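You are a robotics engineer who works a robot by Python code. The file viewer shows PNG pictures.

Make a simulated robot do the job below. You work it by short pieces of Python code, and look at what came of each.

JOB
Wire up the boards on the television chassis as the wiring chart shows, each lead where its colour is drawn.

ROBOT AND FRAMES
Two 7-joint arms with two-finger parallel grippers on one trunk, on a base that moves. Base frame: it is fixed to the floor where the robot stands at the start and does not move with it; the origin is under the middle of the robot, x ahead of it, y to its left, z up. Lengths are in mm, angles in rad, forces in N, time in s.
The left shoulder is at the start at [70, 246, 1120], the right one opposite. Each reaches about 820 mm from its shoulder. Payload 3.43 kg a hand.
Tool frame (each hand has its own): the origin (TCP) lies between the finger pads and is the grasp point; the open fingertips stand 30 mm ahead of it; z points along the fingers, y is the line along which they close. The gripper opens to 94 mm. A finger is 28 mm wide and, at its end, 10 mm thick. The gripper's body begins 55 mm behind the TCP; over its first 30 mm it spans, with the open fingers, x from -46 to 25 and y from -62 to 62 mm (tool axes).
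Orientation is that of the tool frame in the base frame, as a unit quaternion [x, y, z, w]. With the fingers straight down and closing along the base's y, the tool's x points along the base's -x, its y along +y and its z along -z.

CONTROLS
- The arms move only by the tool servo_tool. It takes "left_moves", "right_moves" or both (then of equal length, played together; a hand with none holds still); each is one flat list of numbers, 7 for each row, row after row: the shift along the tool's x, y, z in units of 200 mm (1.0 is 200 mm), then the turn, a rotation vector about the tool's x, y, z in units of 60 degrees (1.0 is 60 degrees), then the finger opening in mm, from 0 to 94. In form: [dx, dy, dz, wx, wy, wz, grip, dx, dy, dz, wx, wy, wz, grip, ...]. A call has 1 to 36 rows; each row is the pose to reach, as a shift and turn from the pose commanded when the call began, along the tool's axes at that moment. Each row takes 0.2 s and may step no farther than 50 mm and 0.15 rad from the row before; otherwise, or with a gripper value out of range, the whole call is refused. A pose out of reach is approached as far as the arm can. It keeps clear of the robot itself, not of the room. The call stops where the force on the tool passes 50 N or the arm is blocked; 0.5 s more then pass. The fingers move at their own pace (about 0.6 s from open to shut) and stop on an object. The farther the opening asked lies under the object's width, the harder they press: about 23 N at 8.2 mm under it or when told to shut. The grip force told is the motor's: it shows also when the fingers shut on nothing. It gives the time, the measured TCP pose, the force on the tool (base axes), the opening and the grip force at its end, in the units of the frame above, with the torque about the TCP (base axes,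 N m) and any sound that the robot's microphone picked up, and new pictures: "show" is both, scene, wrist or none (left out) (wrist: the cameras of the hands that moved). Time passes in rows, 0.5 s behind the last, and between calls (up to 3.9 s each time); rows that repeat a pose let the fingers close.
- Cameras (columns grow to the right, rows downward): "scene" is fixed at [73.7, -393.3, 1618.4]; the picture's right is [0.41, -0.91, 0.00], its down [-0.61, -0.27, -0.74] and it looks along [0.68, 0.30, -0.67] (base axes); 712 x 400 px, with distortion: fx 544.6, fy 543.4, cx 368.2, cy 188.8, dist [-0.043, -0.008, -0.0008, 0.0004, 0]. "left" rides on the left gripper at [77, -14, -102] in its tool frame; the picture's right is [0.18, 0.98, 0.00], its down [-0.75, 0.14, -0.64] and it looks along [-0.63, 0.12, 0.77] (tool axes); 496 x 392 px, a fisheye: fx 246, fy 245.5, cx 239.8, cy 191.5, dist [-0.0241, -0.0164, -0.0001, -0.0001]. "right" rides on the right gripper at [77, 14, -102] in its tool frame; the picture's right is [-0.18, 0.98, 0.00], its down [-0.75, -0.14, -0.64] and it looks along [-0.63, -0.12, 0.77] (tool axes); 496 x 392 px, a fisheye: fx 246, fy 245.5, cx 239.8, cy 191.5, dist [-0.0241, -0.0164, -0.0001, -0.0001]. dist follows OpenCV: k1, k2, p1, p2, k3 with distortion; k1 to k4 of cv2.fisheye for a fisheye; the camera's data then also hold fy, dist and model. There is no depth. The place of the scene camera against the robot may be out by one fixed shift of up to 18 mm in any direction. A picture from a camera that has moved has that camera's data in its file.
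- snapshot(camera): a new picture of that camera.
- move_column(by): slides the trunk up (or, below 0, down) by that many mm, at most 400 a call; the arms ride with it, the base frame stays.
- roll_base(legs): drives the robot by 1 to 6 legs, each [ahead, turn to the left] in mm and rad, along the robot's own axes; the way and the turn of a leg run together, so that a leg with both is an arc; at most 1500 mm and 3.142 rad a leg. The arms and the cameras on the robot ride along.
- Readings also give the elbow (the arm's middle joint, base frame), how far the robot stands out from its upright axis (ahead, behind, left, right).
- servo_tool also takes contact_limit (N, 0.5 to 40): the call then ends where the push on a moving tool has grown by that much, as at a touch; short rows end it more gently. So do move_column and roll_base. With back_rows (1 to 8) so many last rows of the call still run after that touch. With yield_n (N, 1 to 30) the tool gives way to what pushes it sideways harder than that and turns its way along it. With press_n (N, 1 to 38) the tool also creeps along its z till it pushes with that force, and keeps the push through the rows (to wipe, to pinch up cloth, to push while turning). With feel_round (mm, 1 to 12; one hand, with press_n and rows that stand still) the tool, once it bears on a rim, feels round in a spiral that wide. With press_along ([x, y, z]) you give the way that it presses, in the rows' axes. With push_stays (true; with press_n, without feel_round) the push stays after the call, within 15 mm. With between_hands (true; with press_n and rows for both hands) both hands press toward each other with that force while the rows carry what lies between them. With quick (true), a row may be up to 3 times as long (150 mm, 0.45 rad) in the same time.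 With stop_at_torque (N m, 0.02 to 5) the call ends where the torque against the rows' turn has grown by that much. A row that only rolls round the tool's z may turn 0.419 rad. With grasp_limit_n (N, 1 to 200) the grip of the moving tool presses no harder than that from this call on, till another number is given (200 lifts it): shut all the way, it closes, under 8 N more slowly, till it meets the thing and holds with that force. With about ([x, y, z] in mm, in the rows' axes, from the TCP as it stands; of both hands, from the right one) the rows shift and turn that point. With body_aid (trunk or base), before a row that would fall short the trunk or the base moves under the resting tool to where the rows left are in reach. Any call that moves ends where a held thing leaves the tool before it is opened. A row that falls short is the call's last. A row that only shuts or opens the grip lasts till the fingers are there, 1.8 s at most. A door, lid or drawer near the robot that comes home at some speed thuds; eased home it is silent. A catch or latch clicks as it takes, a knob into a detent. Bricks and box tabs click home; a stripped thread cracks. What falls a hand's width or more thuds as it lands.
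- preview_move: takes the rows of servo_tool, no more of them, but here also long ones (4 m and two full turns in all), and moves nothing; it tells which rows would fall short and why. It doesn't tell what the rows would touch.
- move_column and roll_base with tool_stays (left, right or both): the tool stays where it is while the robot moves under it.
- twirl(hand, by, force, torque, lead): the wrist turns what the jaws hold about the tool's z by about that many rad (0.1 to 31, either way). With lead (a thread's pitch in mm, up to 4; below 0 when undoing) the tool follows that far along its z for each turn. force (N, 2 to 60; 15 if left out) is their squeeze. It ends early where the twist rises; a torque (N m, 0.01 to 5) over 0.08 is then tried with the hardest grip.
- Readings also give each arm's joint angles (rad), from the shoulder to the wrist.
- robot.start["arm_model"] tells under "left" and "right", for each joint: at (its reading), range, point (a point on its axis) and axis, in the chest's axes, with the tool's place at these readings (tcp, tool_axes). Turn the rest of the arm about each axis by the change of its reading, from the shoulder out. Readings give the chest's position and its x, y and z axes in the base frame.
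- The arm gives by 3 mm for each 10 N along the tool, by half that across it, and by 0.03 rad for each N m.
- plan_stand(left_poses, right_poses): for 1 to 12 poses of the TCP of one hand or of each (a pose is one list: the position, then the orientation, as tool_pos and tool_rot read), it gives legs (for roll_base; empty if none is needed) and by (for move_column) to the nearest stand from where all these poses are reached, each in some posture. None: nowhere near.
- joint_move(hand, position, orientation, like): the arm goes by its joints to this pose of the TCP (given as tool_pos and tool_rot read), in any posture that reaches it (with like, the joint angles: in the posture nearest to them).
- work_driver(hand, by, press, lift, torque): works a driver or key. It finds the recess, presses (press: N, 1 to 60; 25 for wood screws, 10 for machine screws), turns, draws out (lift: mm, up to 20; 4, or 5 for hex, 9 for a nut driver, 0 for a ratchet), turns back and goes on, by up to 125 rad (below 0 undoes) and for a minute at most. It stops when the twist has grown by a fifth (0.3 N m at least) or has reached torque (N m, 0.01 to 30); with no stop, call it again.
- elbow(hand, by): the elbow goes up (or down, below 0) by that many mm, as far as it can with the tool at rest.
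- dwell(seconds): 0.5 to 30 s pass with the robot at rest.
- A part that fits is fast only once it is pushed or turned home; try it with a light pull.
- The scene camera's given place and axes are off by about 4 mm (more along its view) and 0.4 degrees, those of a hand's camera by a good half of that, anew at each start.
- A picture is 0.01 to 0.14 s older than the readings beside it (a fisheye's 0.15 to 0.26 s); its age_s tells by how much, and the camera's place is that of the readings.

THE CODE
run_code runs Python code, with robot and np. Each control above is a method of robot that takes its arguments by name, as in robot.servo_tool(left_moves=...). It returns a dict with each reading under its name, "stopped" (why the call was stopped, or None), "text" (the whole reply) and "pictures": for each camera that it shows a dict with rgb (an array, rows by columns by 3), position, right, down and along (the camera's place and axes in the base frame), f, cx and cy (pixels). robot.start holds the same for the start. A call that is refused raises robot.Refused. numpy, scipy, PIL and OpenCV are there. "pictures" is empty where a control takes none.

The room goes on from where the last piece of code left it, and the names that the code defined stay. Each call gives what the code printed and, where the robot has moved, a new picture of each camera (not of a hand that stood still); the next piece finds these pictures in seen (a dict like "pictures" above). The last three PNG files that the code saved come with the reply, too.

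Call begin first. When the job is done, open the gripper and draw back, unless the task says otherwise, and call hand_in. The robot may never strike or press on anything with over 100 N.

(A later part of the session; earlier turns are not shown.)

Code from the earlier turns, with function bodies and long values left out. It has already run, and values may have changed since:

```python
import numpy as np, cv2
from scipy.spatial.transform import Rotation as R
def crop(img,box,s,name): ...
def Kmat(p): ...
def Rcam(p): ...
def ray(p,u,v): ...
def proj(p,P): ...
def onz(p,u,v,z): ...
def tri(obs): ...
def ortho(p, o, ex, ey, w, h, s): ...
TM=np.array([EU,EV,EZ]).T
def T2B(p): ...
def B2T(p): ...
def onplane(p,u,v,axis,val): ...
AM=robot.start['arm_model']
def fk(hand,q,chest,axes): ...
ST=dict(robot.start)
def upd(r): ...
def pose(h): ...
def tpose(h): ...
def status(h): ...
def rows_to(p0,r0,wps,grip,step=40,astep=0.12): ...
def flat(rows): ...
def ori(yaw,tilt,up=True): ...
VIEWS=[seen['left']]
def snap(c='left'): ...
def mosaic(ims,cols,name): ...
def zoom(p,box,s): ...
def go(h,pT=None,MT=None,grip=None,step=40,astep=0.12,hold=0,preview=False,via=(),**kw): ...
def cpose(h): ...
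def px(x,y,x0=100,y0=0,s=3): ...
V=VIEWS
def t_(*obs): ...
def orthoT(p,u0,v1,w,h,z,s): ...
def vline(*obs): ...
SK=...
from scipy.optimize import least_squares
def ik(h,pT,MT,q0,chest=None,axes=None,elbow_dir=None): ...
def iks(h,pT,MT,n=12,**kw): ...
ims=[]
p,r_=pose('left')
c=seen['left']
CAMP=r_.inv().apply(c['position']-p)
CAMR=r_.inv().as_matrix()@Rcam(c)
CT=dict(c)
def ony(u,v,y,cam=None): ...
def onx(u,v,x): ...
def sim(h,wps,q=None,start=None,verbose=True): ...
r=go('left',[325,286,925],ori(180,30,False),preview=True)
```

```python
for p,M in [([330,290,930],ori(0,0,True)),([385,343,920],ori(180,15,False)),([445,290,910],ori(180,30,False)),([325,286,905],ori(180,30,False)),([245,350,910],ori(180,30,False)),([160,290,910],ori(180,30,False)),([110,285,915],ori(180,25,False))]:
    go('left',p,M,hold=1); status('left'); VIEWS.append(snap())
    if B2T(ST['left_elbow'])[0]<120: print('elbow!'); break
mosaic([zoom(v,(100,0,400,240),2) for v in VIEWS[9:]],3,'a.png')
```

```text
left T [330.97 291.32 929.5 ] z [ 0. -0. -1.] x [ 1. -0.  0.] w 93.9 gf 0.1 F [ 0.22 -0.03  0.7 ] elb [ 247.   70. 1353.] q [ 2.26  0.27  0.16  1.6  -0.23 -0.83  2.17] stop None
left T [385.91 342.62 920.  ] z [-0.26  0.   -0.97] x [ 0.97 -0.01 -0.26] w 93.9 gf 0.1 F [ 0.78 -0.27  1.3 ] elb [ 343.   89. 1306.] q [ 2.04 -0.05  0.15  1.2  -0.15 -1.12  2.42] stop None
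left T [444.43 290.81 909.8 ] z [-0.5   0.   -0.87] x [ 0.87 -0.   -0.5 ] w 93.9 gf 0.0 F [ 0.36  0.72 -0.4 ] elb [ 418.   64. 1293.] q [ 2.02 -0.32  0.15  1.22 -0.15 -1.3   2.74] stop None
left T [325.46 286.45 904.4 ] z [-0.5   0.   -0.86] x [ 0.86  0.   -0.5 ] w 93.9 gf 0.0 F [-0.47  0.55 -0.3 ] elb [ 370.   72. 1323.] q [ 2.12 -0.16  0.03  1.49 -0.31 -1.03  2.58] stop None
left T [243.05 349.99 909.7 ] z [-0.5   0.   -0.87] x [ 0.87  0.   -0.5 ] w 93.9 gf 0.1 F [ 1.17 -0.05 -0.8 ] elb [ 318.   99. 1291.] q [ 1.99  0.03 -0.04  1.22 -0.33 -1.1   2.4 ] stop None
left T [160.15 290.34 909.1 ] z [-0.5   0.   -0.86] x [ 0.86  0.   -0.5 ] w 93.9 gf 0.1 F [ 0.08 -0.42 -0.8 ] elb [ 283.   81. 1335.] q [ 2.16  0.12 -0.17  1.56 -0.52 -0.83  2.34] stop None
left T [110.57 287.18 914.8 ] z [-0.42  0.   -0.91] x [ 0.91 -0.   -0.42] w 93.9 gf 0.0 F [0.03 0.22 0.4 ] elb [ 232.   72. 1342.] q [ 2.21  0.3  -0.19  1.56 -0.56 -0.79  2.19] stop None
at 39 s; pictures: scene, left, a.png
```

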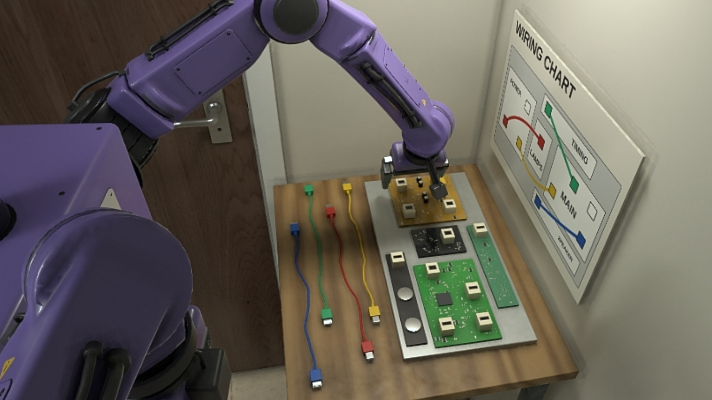

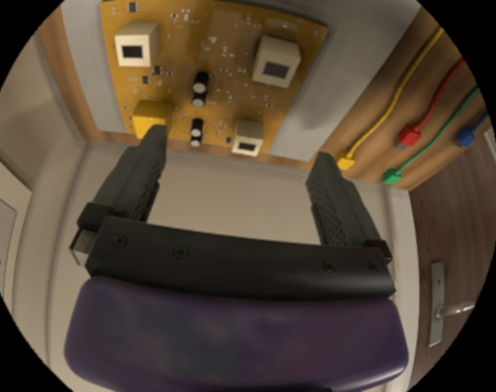

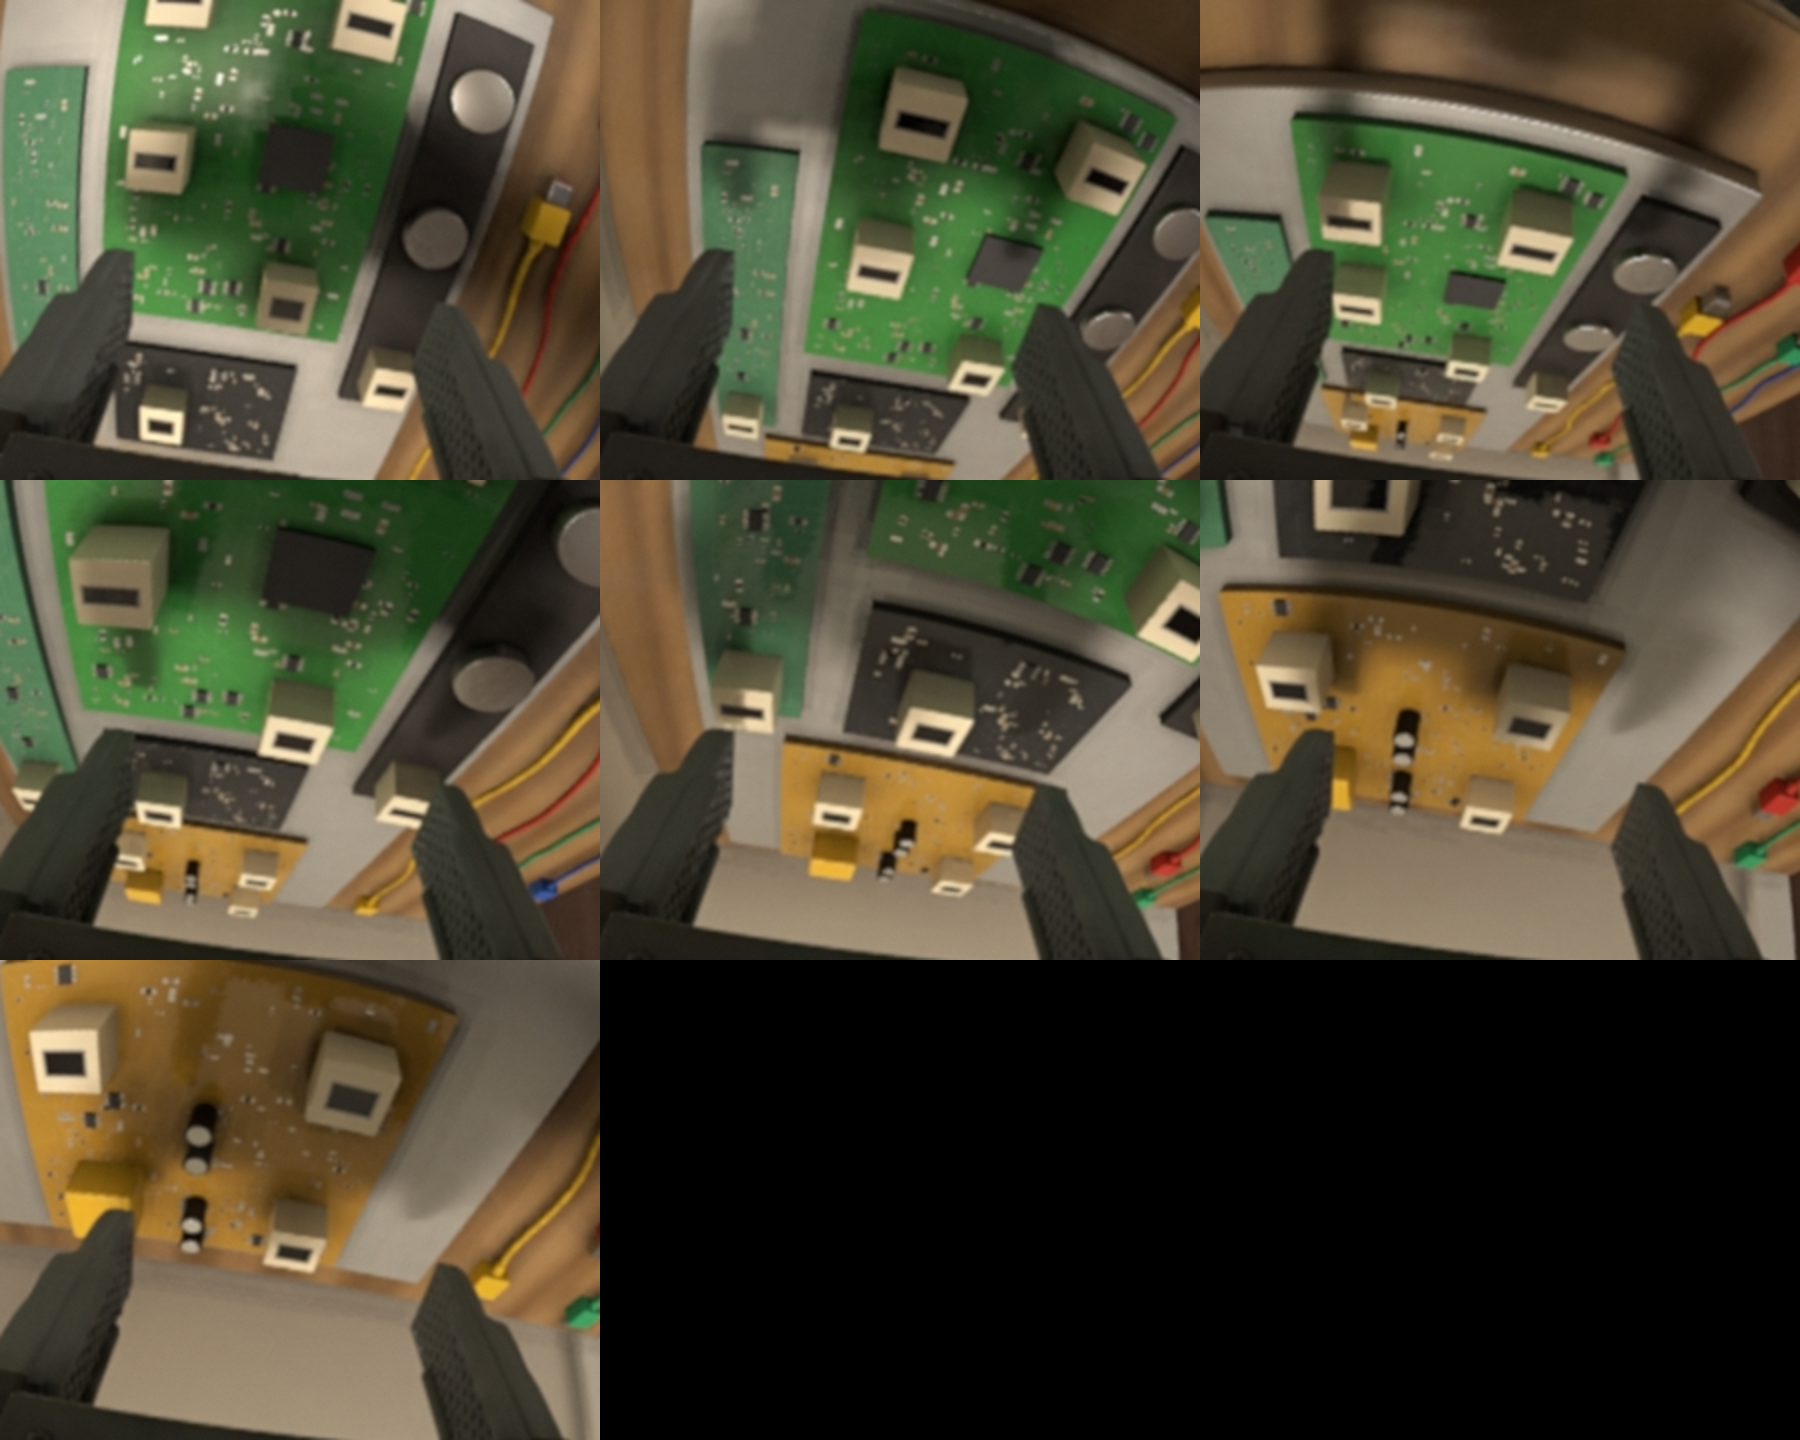

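```python
path=[([250,280,950],ori(135,0,False)),([290,260,940],ori(90,0,False)),([300,280,925],ori(0,0,False)),([283,286,908],ori(0,30,False)),([203,345,910],ori(0,30,False)),([247,229,908],ori(0,30,False))]
sim('left',path)
```

```text
sim [250. 280. 950.] q [ 2.35  0.61  0.2   1.67 -0.55 -0.98  1.5 ] elb [ 155.   35. 1349.] wr [ 250.  280. 1140.] cam [ 314.  236. 1052.]
  sim [290. 260. 940.] q [ 2.29  0.69  0.37  1.77 -0.75 -1.03  0.96] elb [ 141.   37. 1332.] wr [ 290.  260. 1130.] cam [ 304.  183. 1042.]
  sim [300. 280. 925.] q [ 2.04  0.83  0.7   1.66 -0.92 -1.23 -0.47] elb [ 118.   47. 1274.] wr [ 300.  280. 1115.] cam [ 223.  266. 1027.]
  sim [283. 286. 908.] q [ 1.79  1.1   0.91  1.54 -0.58 -1.08 -1.07] elb [  64.    9. 1215.] wr [ 188.  286. 1073.] cam [166. 272. 958.]
  sim [203. 345. 910.] q [ 1.66  0.99  0.99  1.08 -0.32 -1.35 -1.27] elb [  87.   34. 1200.] wr [ 108.  345. 1075.] cam [ 86. 331. 960.]
  sim [247. 229. 908.] q [ 1.87  1.35  0.87  1.75 -0.72 -1.12 -1.02] elb [  25.  -51. 1207.] wr [ 152.  229. 1073.] cam [130. 215. 958.]
  min lim 0.60 elb_u 25 wr_u 108 cam_u 86 q6 0.78 err 0.0
at 39 s; pictures: none, as the robot has not moved
```

```python
def elb(h='left'): return B2T(ST[h+'_elbow'])
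def raise_elbow(by=60):
    e0=elb(); upd(robot.elbow(hand='left',by=by)); print('  elbow',e0.round(),'->',elb().round())
def sgo(pT,MT=None,maxd=120,maxa=0.5,emin=175,**kw):
    pa,Ma=cpose('left'); pT=np.array(pT,float); MT=Ma if MT is None else MT
    dv=R.from_matrix(Ma.T@MT).as_rotvec()
    n=max(1,int(np.ceil(np.linalg.norm(pT-pa)/maxd)),int(np.ceil(np.linalg.norm(dv)/maxa)))
    kw.setdefault('show','none')
    for i in range(1,n+1):
        if elb()[0]<emin: raise_elbow()
        if elb()[0]<120: raise RuntimeError('elbow too near the wall')
        tgt=pa+(pT-pa)*i/n
        r=go('left',tgt,Ma@R.from_rotvec(dv*i/n).as_matrix(),**kw)
        if r['stopped'] or np.linalg.norm(tpose('left')[0]-tgt)>6:
            status('left'); raise RuntimeError('stopped or short: '+r['text'][:300])
    return r
for p,M in path[:3]:
    sgo(p,M,hold=1); status('left'); VIEWS.append(snap())
```

```text
left T [248.71 280.65 949.8 ] z [ 0. -0. -1.] x [ 0.7  -0.71  0.  ] w 93.9 gf 0.2 F [-0.19  0.25  0.5 ] elb [ 155.   36. 1354.] q [ 2.36  0.61  0.2   1.67 -0.54 -0.98  1.48] stop None
  elbow [ 155.   36. 1354.] -> [ 205.   42. 1374.]
left T [291.05 259.82 942.1 ] z [ 0. -0. -1.] x [ 0. -1.  0.] w 93.9 gf 0.0 F [0.11 0.17 0.3 ] elb [ 192.   42. 1362.] q [ 2.37  0.47  0.17  1.77 -0.49 -0.85  0.73] stop None
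  elbow [ 174.   45. 1354.] -> [ 238.   49. 1376.]
left T [300.69 279.1  925.1 ] z [-0.  0. -1.] x [-1.  0.  0.] w 93.9 gf 0.1 F [0.28 0.06 0.8 ] elb [ 185.   59. 1341.] q [ 2.25  0.5   0.28  1.67 -0.57 -0.9  -0.77] stop None
at 53 s; pictures: scene, left
```

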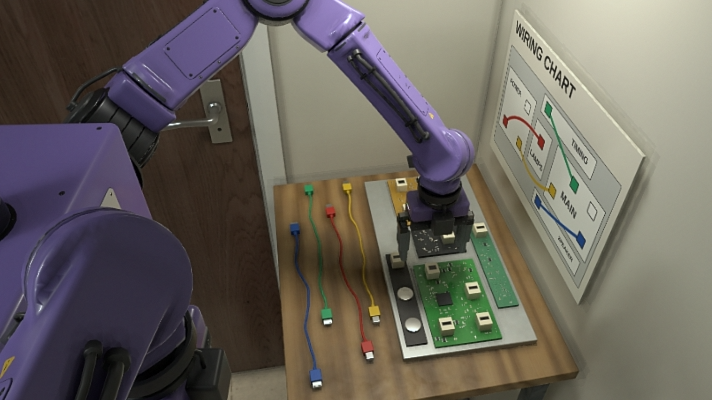

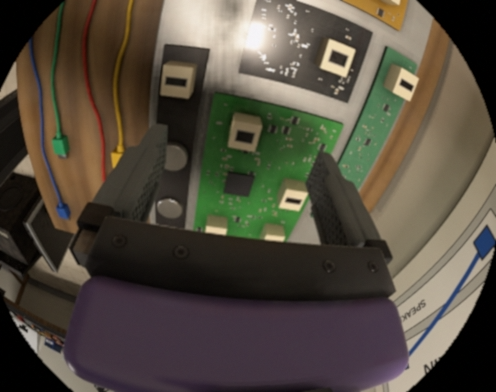

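```python
for p,M in [([260,235,912],ori(0,25,False)),([215,345,912],ori(0,25,False)),([220,385,915],ori(0,10,False)),([140,290,925],ori(0,0,False))]:
    sgo(p,M,hold=1,maxa=0.25,maxd=70); status('left'); VIEWS.append(snap())
mosaic([zoom(v,(100,0,400,240),2) for v in VIEWS[16:]],4,'a.png')
```

```text
elbow [ 120.   27. 1319.] -> [ 254.   52. 1372.]
left T [260.65 235.81 910.7 ] z [ 0.42 -0.   -0.91] x [-0.91  0.   -0.42] w 93.9 gf 0.1 F [-0.    0.72  0.3 ] elb [ 183.   42. 1361.] q [ 2.35  0.47 -0.16  1.77  0.55 -0.76 -1.97] stop None
left T [215.03 343.71 910.6 ] z [ 0.42 -0.   -0.91] x [-0.91  0.   -0.42] w 93.9 gf 0.1 F [ 0.73 -1.44  0.6 ] elb [ 185.   79. 1288.] q [ 2.03  0.49 -0.04  1.16  0.6  -1.15 -1.75] stop None
left T [219.91 384.61 915.3 ] z [ 0.17  0.   -0.98] x [-0.98  0.   -0.17] w 93.9 gf 0.0 F [ 0.25 -0.17  0.1 ] elb [ 241.   98. 1272.] q [ 1.94  0.29 -0.14  0.98  0.56 -1.16 -1.56] stop None
left T [141.65 290.47 924.7 ] z [ 0.    0.01 -1.  ] x [-1.  0. -0.] w 93.9 gf 0.2 F [-0.28  0.3  -0.6 ] elb [ 233.   66. 1348.] q [ 2.24  0.27 -0.35  1.51  0.4  -0.83 -1.78] stop None
at 65 s; pictures: scene, left
```

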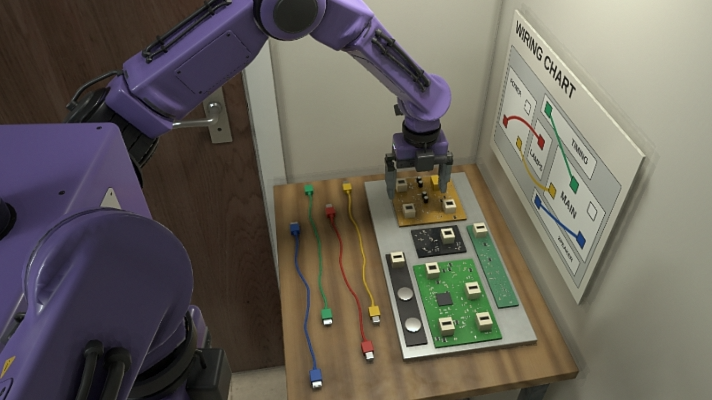

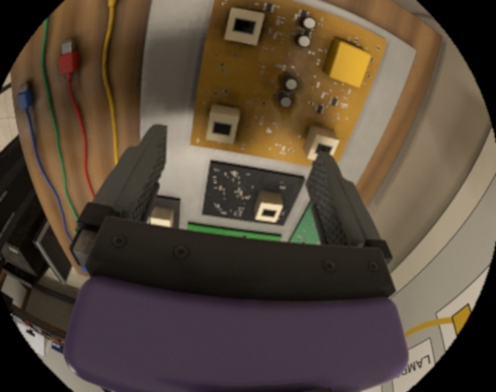

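```python
SK.update(redL=(63,279,855.5),spareP=(146,362,855.5),grnL=(224,401,855.5),spareM=(428,341,855.5))
POW={'redL','redR','yelL','yelR','spareP'}
def tmpl(k,s):
    a,b=(9,13) if k in POW else (5.6,15)
    n=int(19*s); t=(np.arange(n)+.5)/s-9.5; X,Y=np.meshgrid(t,t)
    T=1-((abs(X)<a/2)&(abs(Y)<b/2)).astype(np.float32); return cv2.GaussianBlur(T,(0,0),0.6*s)
mask=np.zeros((392,496),np.uint8)
cv2.fillPoly(mask,[np.array([[168,122],[150,124],[120,150],[70,230],[40,392],[440,392],[395,240],[356,182],[330,150],[316,149],[303,183],[316,243],[150,220],[168,165]])],1)
def detect(v,k,rad=7,s=5):
    P=np.array(SK[k]); cs=proj(v,T2B(P+np.array([[a,b,0] for a in(-10,0,10) for b in(-10,0,10)])))
    d=T2B(P)-v['position']; dist=np.linalg.norm(d)
    if d@v['along']<0.45*dist or dist>260 or -d[2]/dist<0.4: return None
    if cs.min()<2 or cs[:,0].max()>493 or cs[:,1].max()>389 or mask[cs[:,1].astype(int),cs[:,0].astype(int)].any(): return None
    w=19+2*rad; im=orthoT(v,P[0]-w/2,P[1]+w/2,w,w,P[2],s); g=im.astype(np.float32).mean(2)
    c=cv2.matchTemplate(g,tmpl(k,s),cv2.TM_CCOEFF_NORMED); j,i=np.unravel_index(c.argmax(),c.shape)
    if c.max()<0.75 or min(i,j)==0 or max(i,j)==c.shape[0]-1: return None
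    di=(c[j,i-1]-c[j,i+1])/2/(c[j,i-1]-2*c[j,i]+c[j,i+1]); dj=(c[j-1,i]-c[j+1,i])/2/(c[j-1,i]-2*c[j,i]+c[j+1,i])
    Q=P+[(i+di)/s-rad,-((j+dj)/s-rad),0]
    return proj(v,T2B(Q)),Q,c.max(),im
OBS=[]
for n,v in enumerate(VIEWS):
    for k in SK:
        d=detect(v,k)
        if d: OBS.append((n,k,d[0],d[1],d[2]))
print(len(OBS))
names=list(SK)
def corr(v,x,dp=None):
    Rc=Rcam(v); pos=np.array(v['position'],float)+Rc@x[:3]; Rn=Rc@R.from_rotvec(x[3:6]).as_matrix()
    if dp is not None:
        Rd=R.from_rotvec(dp[3:]).as_matrix(); tcp=np.array(v['position'])-Rc@CAMR.T@CAMP; pos=tcp+Rd@(pos-tcp)+dp[:3]; Rn=Rd@Rn
    c=dict(v); c['position']=pos; c['right'],c['down'],c['along']=Rn.T; return c
def ba(OBS,nv):
    def f(x):
        cams=[corr(VIEWS[n],x[:6],x[27+6*n:33+6*n]) for n in range(nv)]
        e=[(proj(cams[n],T2B([*x[7+2*names.index(k):9+2*names.index(k)],x[6]]))-uv)/0.3 for n,k,uv,_,_ in OBS]
        D=x[27:].reshape(-1,6)
        return np.r_[np.ravel(e),x[:3]/2.5,x[3:6]/0.005,D[:,:3].ravel()/0.7,D[:,3:].ravel()/0.002]
    x0=np.r_[np.zeros(6),855.5,np.ravel([SK[k][:2] for k in names]),np.zeros(6*nv)]
    return least_squares(f,x0,loss='soft_l1',x_scale='jac')
sol=ba(OBS,len(VIEWS)); x=sol.x; cov=np.linalg.inv(sol.jac.T@sol.jac)
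print('mount',x[:3],np.degrees(x[3:6]),'z',x[6],'sd',np.sqrt(np.diag(cov))[:9])
print('rms px',np.sqrt(np.mean(sol.fun[:2*len(OBS)]**2))*.3,'pose sd',x[27:].reshape(-1,6).std(0)*[1,1,1,1000,1000,1000])
for i,k in enumerate(names): print(k,x[7+2*i:9+2*i],sum(o[1]==k for o in OBS))
```

```text
68
mount [-1.04 -3.3  -1.4 ] [ 0.06  0.16 -0.05] z 853.8099227864374 sd [0.47 0.99 0.89 0.   0.   0.   1.18 0.58 0.48]
rms px 0.12744020966888045 pose sd [0.7  0.83 0.49 0.51 0.62 2.75]
bluR [426.57 275.04] 7
yelR [305.87 282.66] 12
grnR [362.59 341.84] 7
bluL [269.36 224.87] 11
yelL [144.16 275.92] 4
redR [226.37 334.69] 9
redL [ 63.42 277.45] 5
spareP [145.87 361.46] 4
grnL [222.77 402.44] 5
spareM [428.11 340.4 ] 4
at 65 s; pictures: none, as the robot has not moved
```

```python
MX=x[:6].copy(); ZS=x[6]
for i,k in enumerate(names): SK[k]=np.array([*x[7+2*i:9+2*i],ZS])
CTc=corr(CT,MX); print(CTc['position'])
for n,(u,v,y) in dict(lt=(166.2,125.3,-47),lf=(165.5,162,-47),rt=(319,151.2,47),rf=(306.2,181.2,47)).items(): print(n,ony(u,v,y,CTc))
VC=[corr(VIEWS[n],MX,x[27+6*n:33+6*n]) for n in range(len(VIEWS))]
ims=[]
for k in names:
    acc=[]
    for n,kk,*_ in OBS:
        if kk==k and np.linalg.norm(T2B(SK[k])-VC[n]['position'])<215:
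            im=orthoT(VC[n],SK[k][0]-18,SK[k][1]+18,36,36,ZS,10).astype(float); acc.append(im/np.percentile(im[90:270,90:270],80))
    im=np.clip(np.mean(acc,0)*200,0,255).astype(np.uint8)
    for t in(-10,-5,0,5,10):
        cv2.line(im,(180+t*10,0),(180+t*10,20),(255,0,0),1); cv2.line(im,(0,180+t*10),(20,180+t*10),(255,0,0),1)
    cv2.putText(im,k,(5,350),0,.7,(255,255,0),2); ims.append(im)
mosaic(ims,5,'a.png')
mosaic([orthoT(VC[n],0,480,530,480,824,1.6) for n in(0,5)],2,'b.png')
```

```text
[  79.88  -15.99 -101.02]
lt [ 17.04 -47.    25.68]
lf [ -9.31 -47.    26.48]
rt [15.55 47.   28.15]
rf [-9.06 47.   28.5 ]
at 65 s; pictures: a.png, b.png
```

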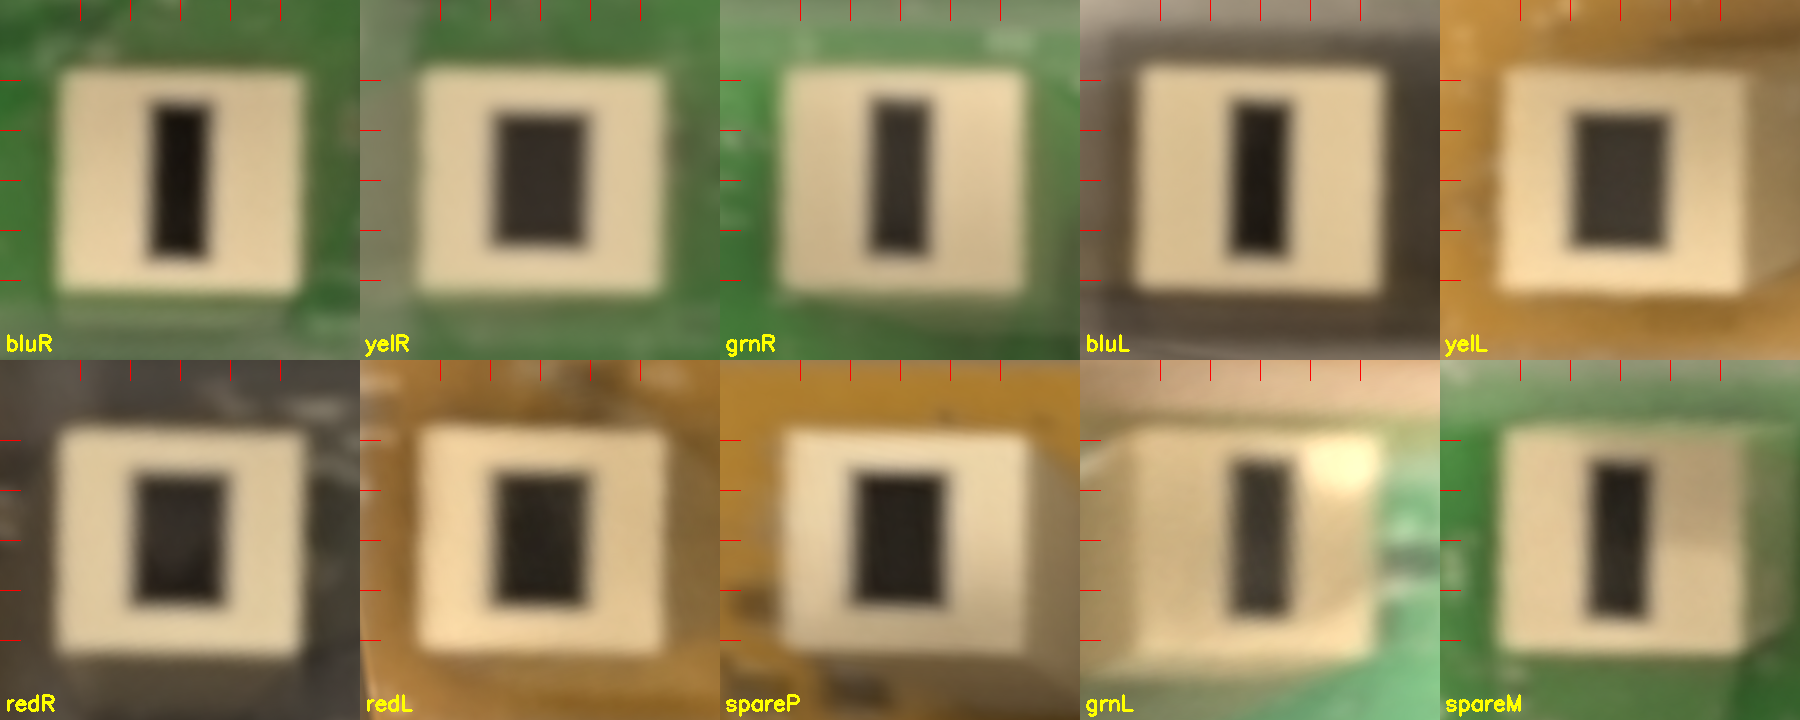

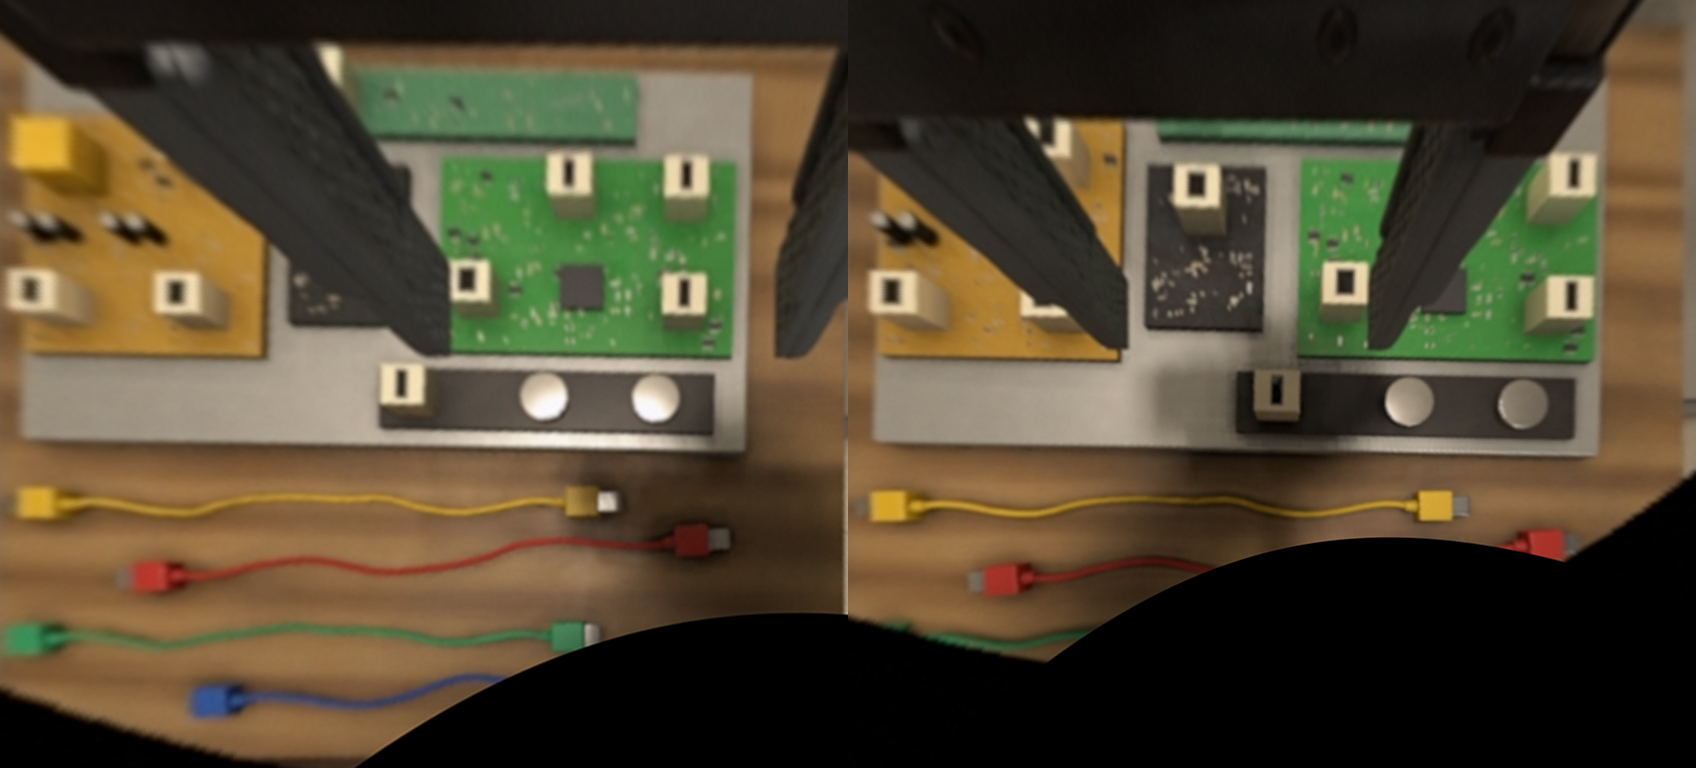

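```python
from scipy.spatial import ConvexHull
from scipy.ndimage import map_coordinates
DIM=np.array([20.,18.,12.5])
NOSE={'red':(12,12,8),'yellow':(12,12,8),'green':(9.5,14,4.5),'blue':(9.5,14,4.5)}
def boxc(c,d): return np.array([[c[0]+a*d[0]/2,c[1]+b*d[1]/2,c[2]+e*d[2]/2] for a in(-1,1) for b in(-1,1) for e in(-1,1)])
EDG=[(i,j) for i in range(8) for j in range(i) if bin(i^j).count('1')==1]
def chroma(img,col):
    f=np.asarray(img).astype(float)+6; r,g,b=f[...,0],f[...,1],f[...,2]; s=r+g+b
    return {'red':(r-g)/s,'green':(g-r)/s,'blue':(b-r)/s,'yellow':(g-b)/s}[col]
def draw(v,boxes,center,half=30,s=10,gamma=.7):
    c=np.round(center).astype(int); x0,y0=c[0]-half,c[1]-half
    im=zoom(v,(x0,y0,x0+2*half,y0+2*half),s); im=(255*(im/255.)**gamma).astype(np.uint8)
    for C,colr in boxes:
        uv=(proj(v,C)-[x0,y0]+.5)*s
        for i,j in EDG: cv2.line(im,tuple(int(a) for a in np.round(uv[i]*16)),tuple(int(a) for a in np.round(uv[j]*16)),colr,1,cv2.LINE_AA,4)
    return im
def plugboxes(col,p,M):
    n=NOSE[col]
    return [(boxc([0,0,0],DIM)@M.T+p,(0,255,255)),(boxc([10+n[0]/2,0,0],n)@M.T+p,(255,0,255))]
def flatpose(u,v,z,yaw): return T2B([u,v,z]),TM@R.from_euler('z',yaw,degrees=True).as_matrix()
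def edgepts(v,col,C,excl,rng_=3.0,vmask=None):
    ch=chroma(v['rgb'],col); uv=proj(v,C); h=ConvexHull(uv).vertices; out=[]; cen=uv.mean(0)
    for a,b in zip(h,np.roll(h,-1)):
        d=uv[b]-uv[a]; Ln=np.linalg.norm(d)
        if Ln<4: continue
        n=np.array([d[1],-d[0]])/Ln
        if n@(uv[a]-cen)<0: n=-n
        for t in np.arange(2,Ln-1.5,1.5)/Ln:
            P=C[a]+t*(C[b]-C[a]); q=proj(v,P)
            if excl(q): continue
            ts=np.arange(-rng_,rng_+.01,.25); pr=map_coordinates(ch,[q[1]+ts*n[1],q[0]+ts*n[0]],order=1)
            hi,lo=pr[:3].mean(),pr[-3:].mean()
            if hi-lo<0.07: continue
            k=np.clip((pr-lo)/(hi-lo),0,1).mean()*(2*rng_+.25)-rng_-.125
            out.append((a,b,t,q+k*n,n))
    return out
def fitflat(col,views,x0,fit_dim=False,fixz=None):
    x=np.r_[x0,DIM].astype(float)
    for it in range(5):
        p,M=flatpose(*x[:4]); C=boxc([0,0,0],x[4:])@M.T+p; E=[]
        for v in views:
            rel=proj(v,np.array([[-a,0,0] for a in range(10,22,2)])@M.T+p); sc_=246/np.linalg.norm(p-v['position'])
            E.append(edgepts(v,col,C,lambda q:np.linalg.norm(rel-q,axis=1).min()<5*sc_,4.5 if it<2 else 3))
        def f(y):
            p,M=flatpose(*y[:4]); C=boxc([0,0,0],y[4:])@M.T+p
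            e=[(proj(v,C[a]+t*(C[b]-C[a]))-q)@n for v,Ev in zip(views,E) for a,b,t,q,n in Ev]
            return np.r_[e,(y[4:]-DIM)*(0.05 if fit_dim else 30),(y[2]-(fixz or x0[2]))*(30 if fixz else .05)]
        s=least_squares(f,x,loss='soft_l1',f_scale=.4); x=s.x
    return x,np.sqrt(np.mean(s.fun**2)),len(s.fun)
ims=[]
for col,ns,x0 in [('red',(6,7,8),(431,142,821,2)),('green',(6,7,8),(355,83,821,0)),('blue',(7,8),(467,52,821,0)),('yellow',(5,6,8),(366,165,821,0))]:
    vs=[VC[n] for n in ns]; y,e,n=fitflat(col,vs,x0,True); print(col,y,e,n)
    p,M=flatpose(*y[:4]); ims+=[draw(v,plugboxes(col,p,M),proj(v,p),30,7) for v in vs]
mosaic(ims,4,'a.png')
```

```text
red [431.92 140.61 824.85   3.95  19.15  18.31   8.99] 0.3037276599516752 136
green [355.27  81.37 827.89  -0.04  18.95  18.57   4.29] 0.3879317816291933 137
blue [469.12  51.08 823.13   1.42  20.6   19.08   6.85] 0.20947372391527835 109
yellow [364.4  163.22 827.     2.02  18.44  19.32   9.29] 0.4184623704895616 127
at 65 s; pictures: a.png
```

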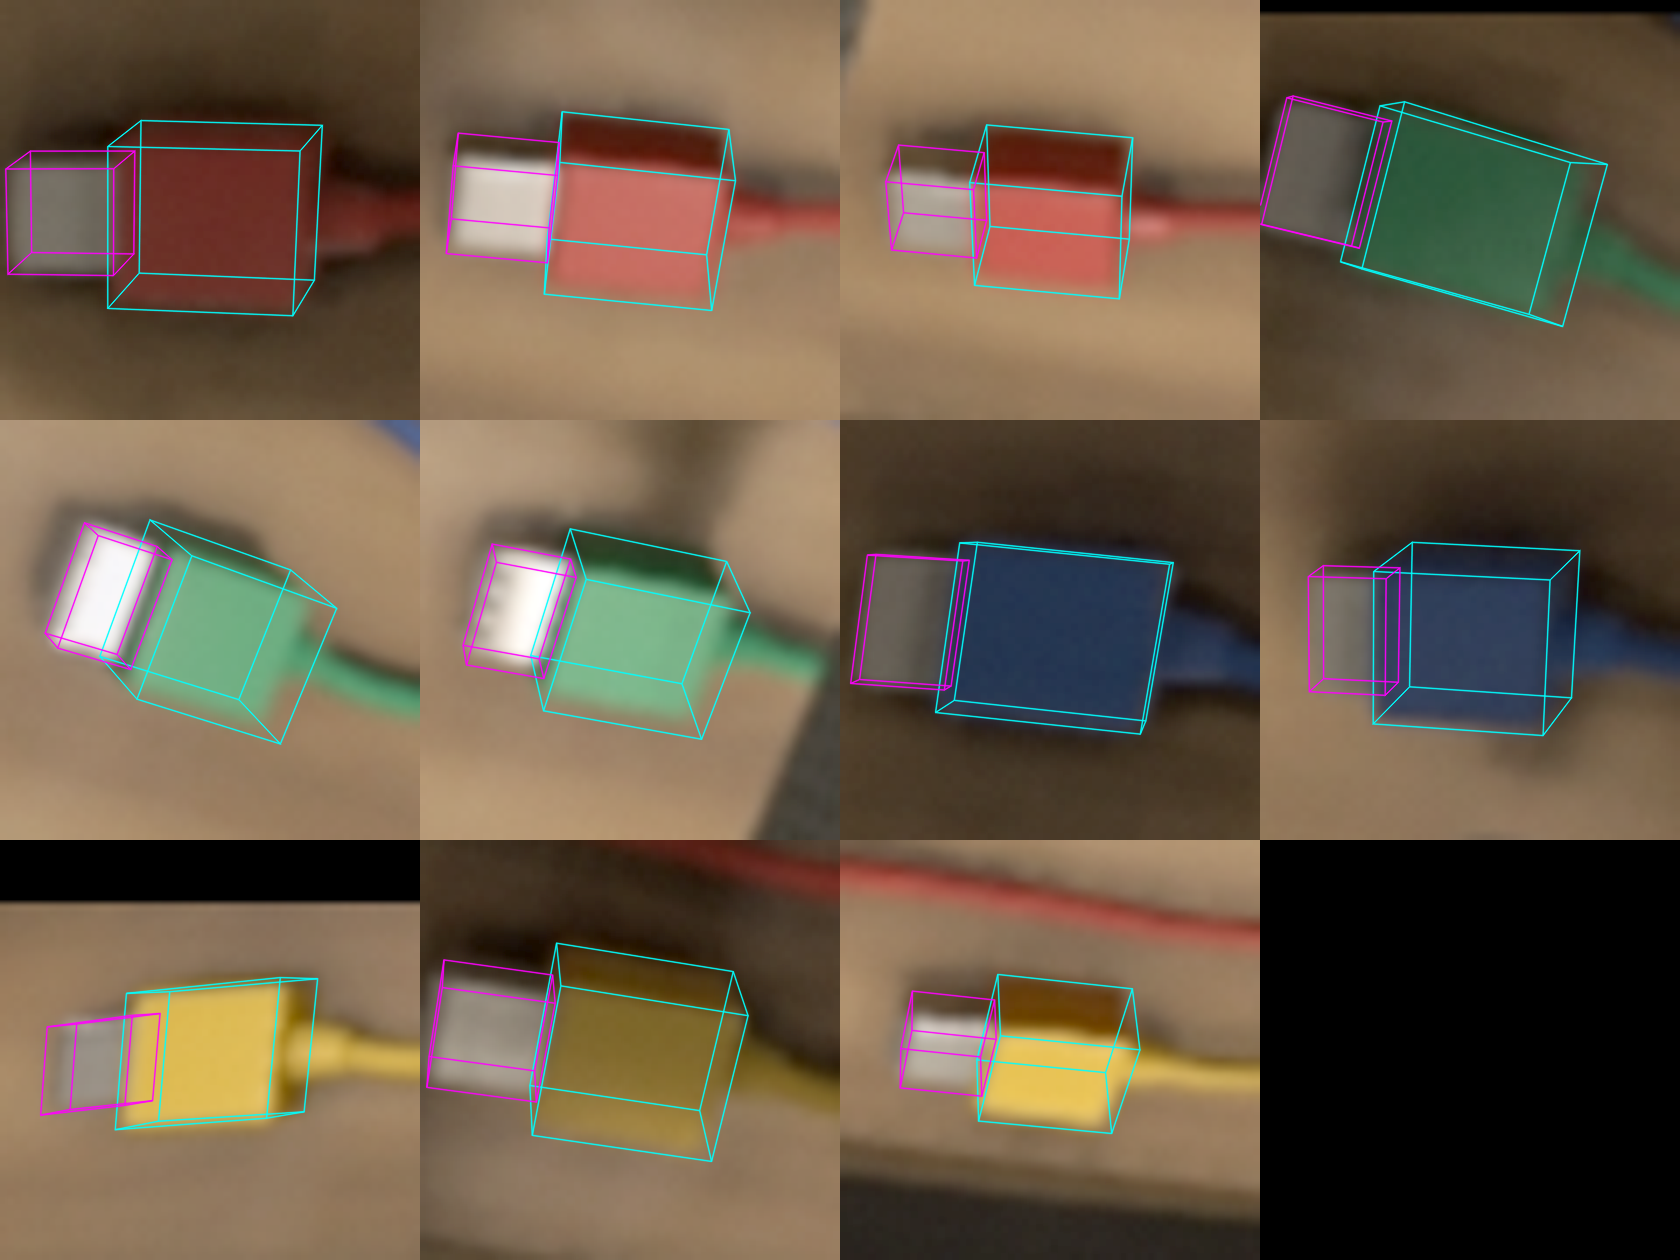

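```python
path=[([260,260,960],ori(90,0,False)),([330,230,960],ori(3,20,True)),([400,160,920],ori(3,45,True)),([410,141,885],ori(3,60,True))]
for p,M in path:
    sgo(p,M,maxa=0.3,maxd=80,grip=36); status('left')
```

```text
left T [259.07 260.96 959.6 ] z [-0. -0. -1.] x [ 0. -1.  0.] w 35.5 gf 0.0 F [ 0.86 -0.69  0.5 ] elb [ 372.   36. 1375.] q [ 2.33 -0.22 -0.42  1.77  0.91 -0.89 -0.3 ] stop None
left T [330.03 231.02 960.1 ] z [ 0.34  0.02 -0.94] x [0.94 0.05 0.34] w 35.5 gf 0.0 F [0.39 0.22 0.4 ] elb [ 359.   28. 1394.] q [ 2.4  -0.18 -0.34  1.91  1.3  -0.99  1.06] stop None
left T [399.69 158.17 920.3 ] z [ 0.7   0.04 -0.71] x [0.71 0.04 0.7 ] w 35.5 gf 0.1 F [ 1.28  0.12 -0.3 ] elb [ 267.   55. 1377.] q [ 2.33  0.17 -0.14  2.11  1.59 -0.92  0.53] stop None
left T [409.93 139.76 885.7 ] z [ 0.87  0.05 -0.5 ] x [0.5  0.03 0.87] w 35.5 gf 0.0 F [-1.05 -0.14  0.2 ] elb [ 211.   83. 1309.] q [ 2.11  0.39 -0.07  2.03  1.64 -1.08  0.37] stop None
at 82 s; pictures: scene, left
```

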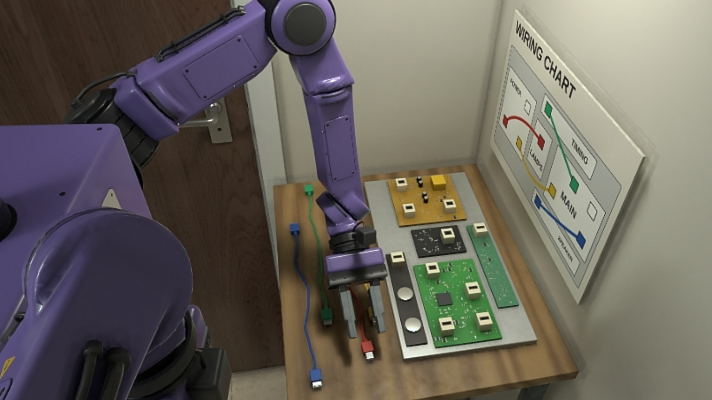

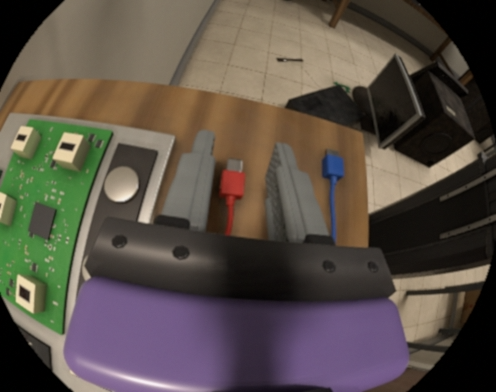

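```python
def cam(): return corr(snap('left'),MX)
DIM=np.array([20.,18.,11.])
v=cam(); y,e,n=fitflat('red',[v],(432,140.6,823,3),fixz=823); print(y,e,n)
y2,e,n=fitflat('red',[v,VC[6],VC[7],VC[8]],(432,140.6,823,3)); print(y2,e,n)
ims=[draw(v,plugboxes('red',*flatpose(*y[:4])),proj(v,T2B(y[:3])),40,8)]
def pickpose(u,v,yaw,z,aT=-19.5,tilt=60):
    a=np.radians(yaw); return np.array([u+aT*np.cos(a),v+aT*np.sin(a),z]),ori(yaw,tilt,True)
p,M=pickpose(y2[0],y2[1],y2[3],856)
go('left',p,M,grip=32,hold=1,show='none'); status('left')
v=cam(); y,e,n=fitflat('red',[v],y2[:4],fixz=823); print(y,e,n)
ims+=[draw(v,plugboxes('red',*flatpose(*y2[:4])),proj(v,T2B(y[:3])),40,8)]
mosaic(ims,2,'a.png')
```

```text
[435.92 140.23 823.     4.62  20.    18.01  11.  ] 0.3695939051828732 52
[431.85 140.22 825.44   3.75  19.99  17.99  10.99] 0.7056125153651923 191
left T [413.74 137.   856.1 ] z [ 0.87  0.05 -0.49] x [0.49 0.04 0.87] w 31.7 gf 0.0 F [-0.97  0.52  0.1 ] elb [ 213.   90. 1283.] q [ 2.    0.4  -0.03  1.97  1.69 -1.08  0.31] stop None
[435.44 140.01 823.     5.11  20.    18.01  11.  ] 0.43015751908425354 61
at 83 s; pictures: scene, left, a.png
```

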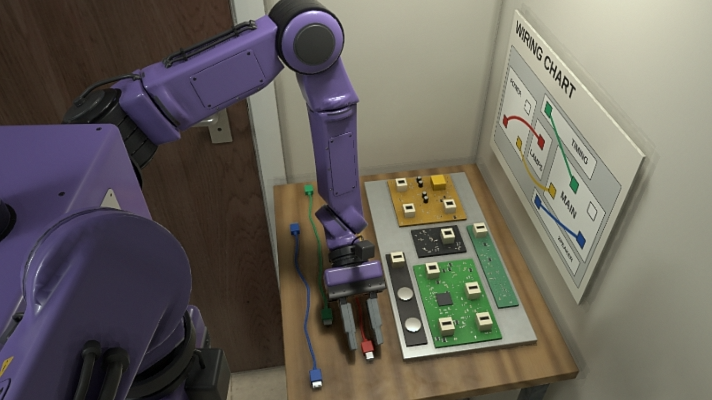

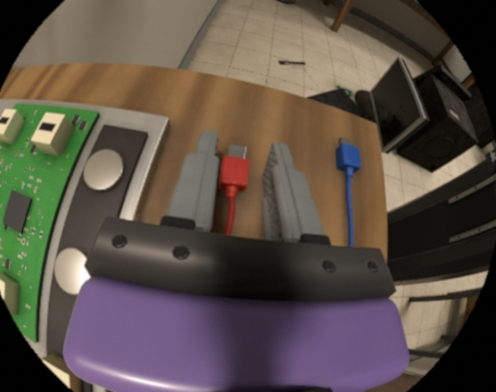

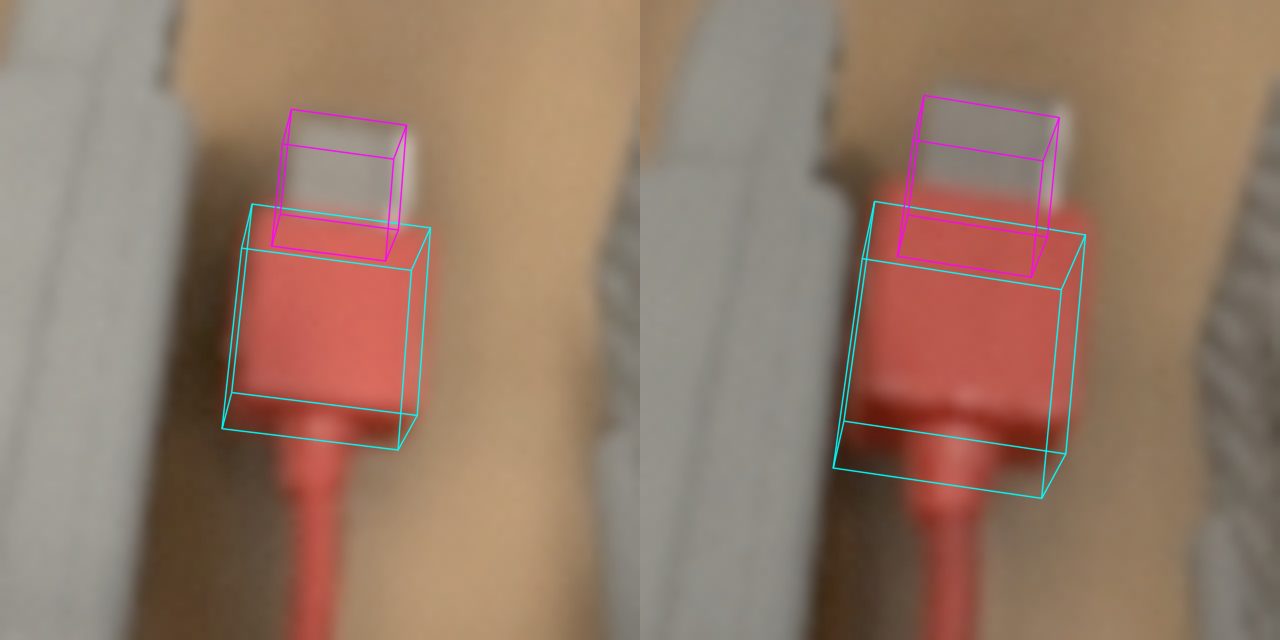

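```python
print(cpose('left')[0])
p,M=pickpose(435,140.2,4,853); p[1]+=1
go('left',p,M,hold=1,show='none'); status('left')
p[2]=838
r=go('left',p,M,step=1.0,contact_limit=2.5,show='none'); status('left'); print(r['text'])
```

```text
[412.8  138.36 856.03]
left T [414.78 140.75 853.5 ] z [ 0.87  0.06 -0.5 ] x [0.49 0.04 0.87] w 31.7 gf 0.1 F [-0.11  0.19  1.  ] elb [ 213.   92. 1281.] q [ 1.99  0.39 -0.02  1.96  1.69 -1.08  0.32] stop None
  resync stopped in row 9 (left hand): the force on the tool changed by as much as was asked; the commanded pose now lies on the row's line, as far along as the tool got [1.49 0.14 9.6 ] 0.009
left T [417.03 139.98 847.6 ] z [ 0.87  0.05 -0.49] x [0.49 0.04 0.87] w 31.7 gf 0.1 F [-0.06 -0.08  0.9 ] elb [ 213.   94. 1275.] q [ 1.96  0.4  -0.01  1.94  1.69 -1.07  0.31] stop stopped in row 9 (left hand): the force on the tool changed by as much as was asked; the commanded pose now lies on the row's line, as far along as the tool got
time: 85.5
left_tool_pos: [529.5, -191.9, 847.6]
left_tool_rot: [-0.277, 0.819, -0.159, -0.477]
left_wrist_force: [0.0, 0.1, 0.9]
left_wrist_torque: [0.02, -0.02, -0.01]
left_width: 31.7
left_grasp_force: 0.1
left_joint angles: [1.96, 0.396, -0.014, 1.943, 1.688, -1.073, 0.309]
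left_elbow: [674.0, -40.8, 1275.0]
right_tool_pos: [184.3, -188.5, 1196.0]
right_tool_rot: [0.537, 0.844, 0.0, -0.001]
right_wrist_force: [0.7, 0.3, 1.0]
right_wrist_torque: [0.01, 0.03, 0.04]
right_width: 94.1
right_grasp_force: 0.0
right_joint angles: [2.421, 0.998, 1.52, 2.414, 1.688, 2.044, -2.384]
right_elbow: [-135.9, -271.0, 1335.4]
left joints allow a turn about the tool's z of: [3.665, -2.618]
trunk travel left (down, up): [-779.0, 61.0]
robot x, y, heading: [208.6, 104.9, -1.134]
stands out: [443.0, 272.0, 423.0, 538.0]
chest position: [209.8, 103.1, 1198.4]
chest axes: [[0.4247, -0.9053, -0.0001], [0.9053, 0.4247, 0.0], [0.0, -0.0001, 1.0]]
stopped in row 9 (left hand): the force on the tool changed by as much as was asked; the commanded pose now lies on the row's line, as far along as the tool got
at 86 s; pictures: scene, left
```

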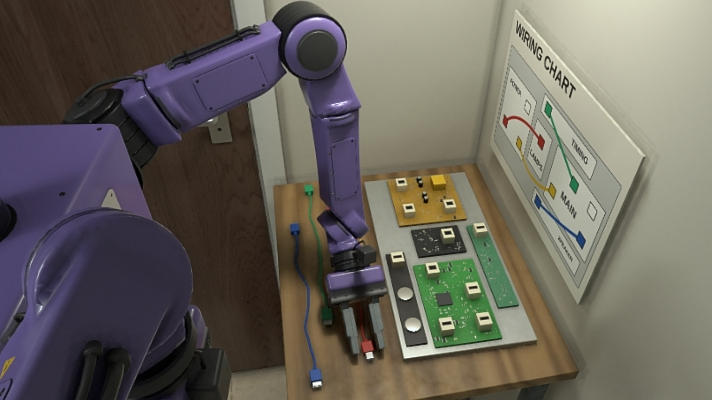

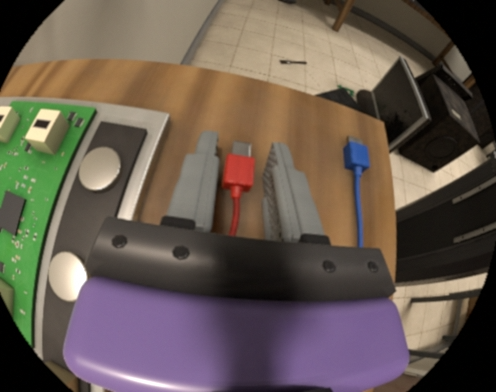

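```python
def ft(h='left'): return np.array(ST[h+'_wrist_force'])@TM,np.array(ST[h+'_wrist_torque'])@TM
def nudge(d,hold=3,show='none',**kw):
    p,M=cpose('left'); return go('left',p+np.array(d,float),M,hold=hold,show=show,**kw)
for dz in (0,-0.8,-0.8):
    nudge([0,0,dz]); print(tpose('left')[0],*ft())
    if ft()[0][2]>5: break
```

```text
[417.09 140.06 847.6 ] [-0.83 -0.53  0.9 ] [ 0.03  0.01 -0.01]
[417.17 140.   847.6 ] [-0.58  0.75  2.8 ] [-0.04 -0.04 -0.02]
[417.26 139.95 847.6 ] [0.36 1.08 3.3 ] [-0.04 -0.07 -0.01]
at 88 s; pictures: scene
```

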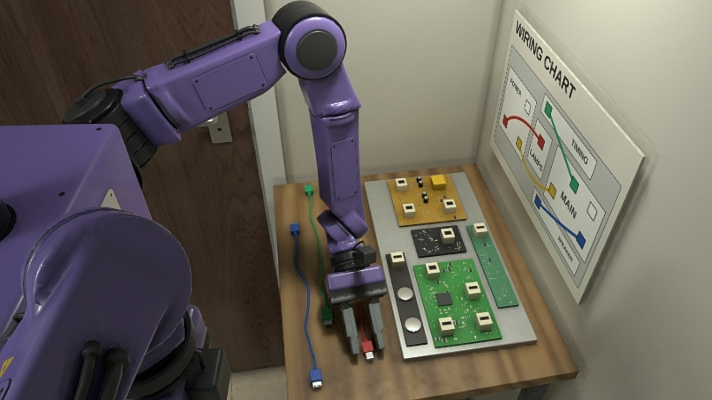

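```python
ZP=826.0
nudge([0,0,2.8]); v=cam(); y,e,n=fitflat('red',[v],(432,140.2,ZP,4),fixz=ZP); print(y,e,n)
p,M=pickpose(y[0],y[1],4,848.7); pm=tpose('left')[0]; print(p,pm)
nudge(p-pm); status('left')
v0=cam()
r=go('left',grip=0,hold=4,grasp_limit_n=200,show='none'); status('left')
v=cam(); y,e,n=fitflat('red',[v],(432,140.2,ZP,4),fixz=ZP); print(y,e,n)
mosaic([draw(w,plugboxes('red',*flatpose(*y[:4])),proj(w,T2B(y[:3])),45,8) for w in(v0,v)],2,'a.png')
```

```text
[435.42 141.88 826.     3.04  20.    18.    11.  ] 0.3177849785979615 69
[415.97 140.52 848.7 ] [414.79 140.38 847.4 ]
left T [417.53 140.01 850.  ] z [ 0.86  0.06 -0.5 ] x [0.5  0.03 0.86] w 31.7 gf 0.1 F [ 0.36 -1.08 -1.  ] elb [ 216.   94. 1279.] q [ 1.98  0.39 -0.01  1.96  1.69 -1.06  0.3 ] stop None
left T [417.59 140.09 849.9 ] z [ 0.86  0.06 -0.5 ] x [0.5  0.03 0.86] w 17.1 gf 22.8 F [ 0.2  -0.97  0.  ] elb [ 216.   94. 1279.] q [ 1.98  0.39 -0.01  1.96  1.69 -1.06  0.3 ] stop None
[434.09 140.78 826.     3.42  20.    18.    11.  ] 0.24948201568707165 41
at 91 s; pictures: scene, left, a.png
```

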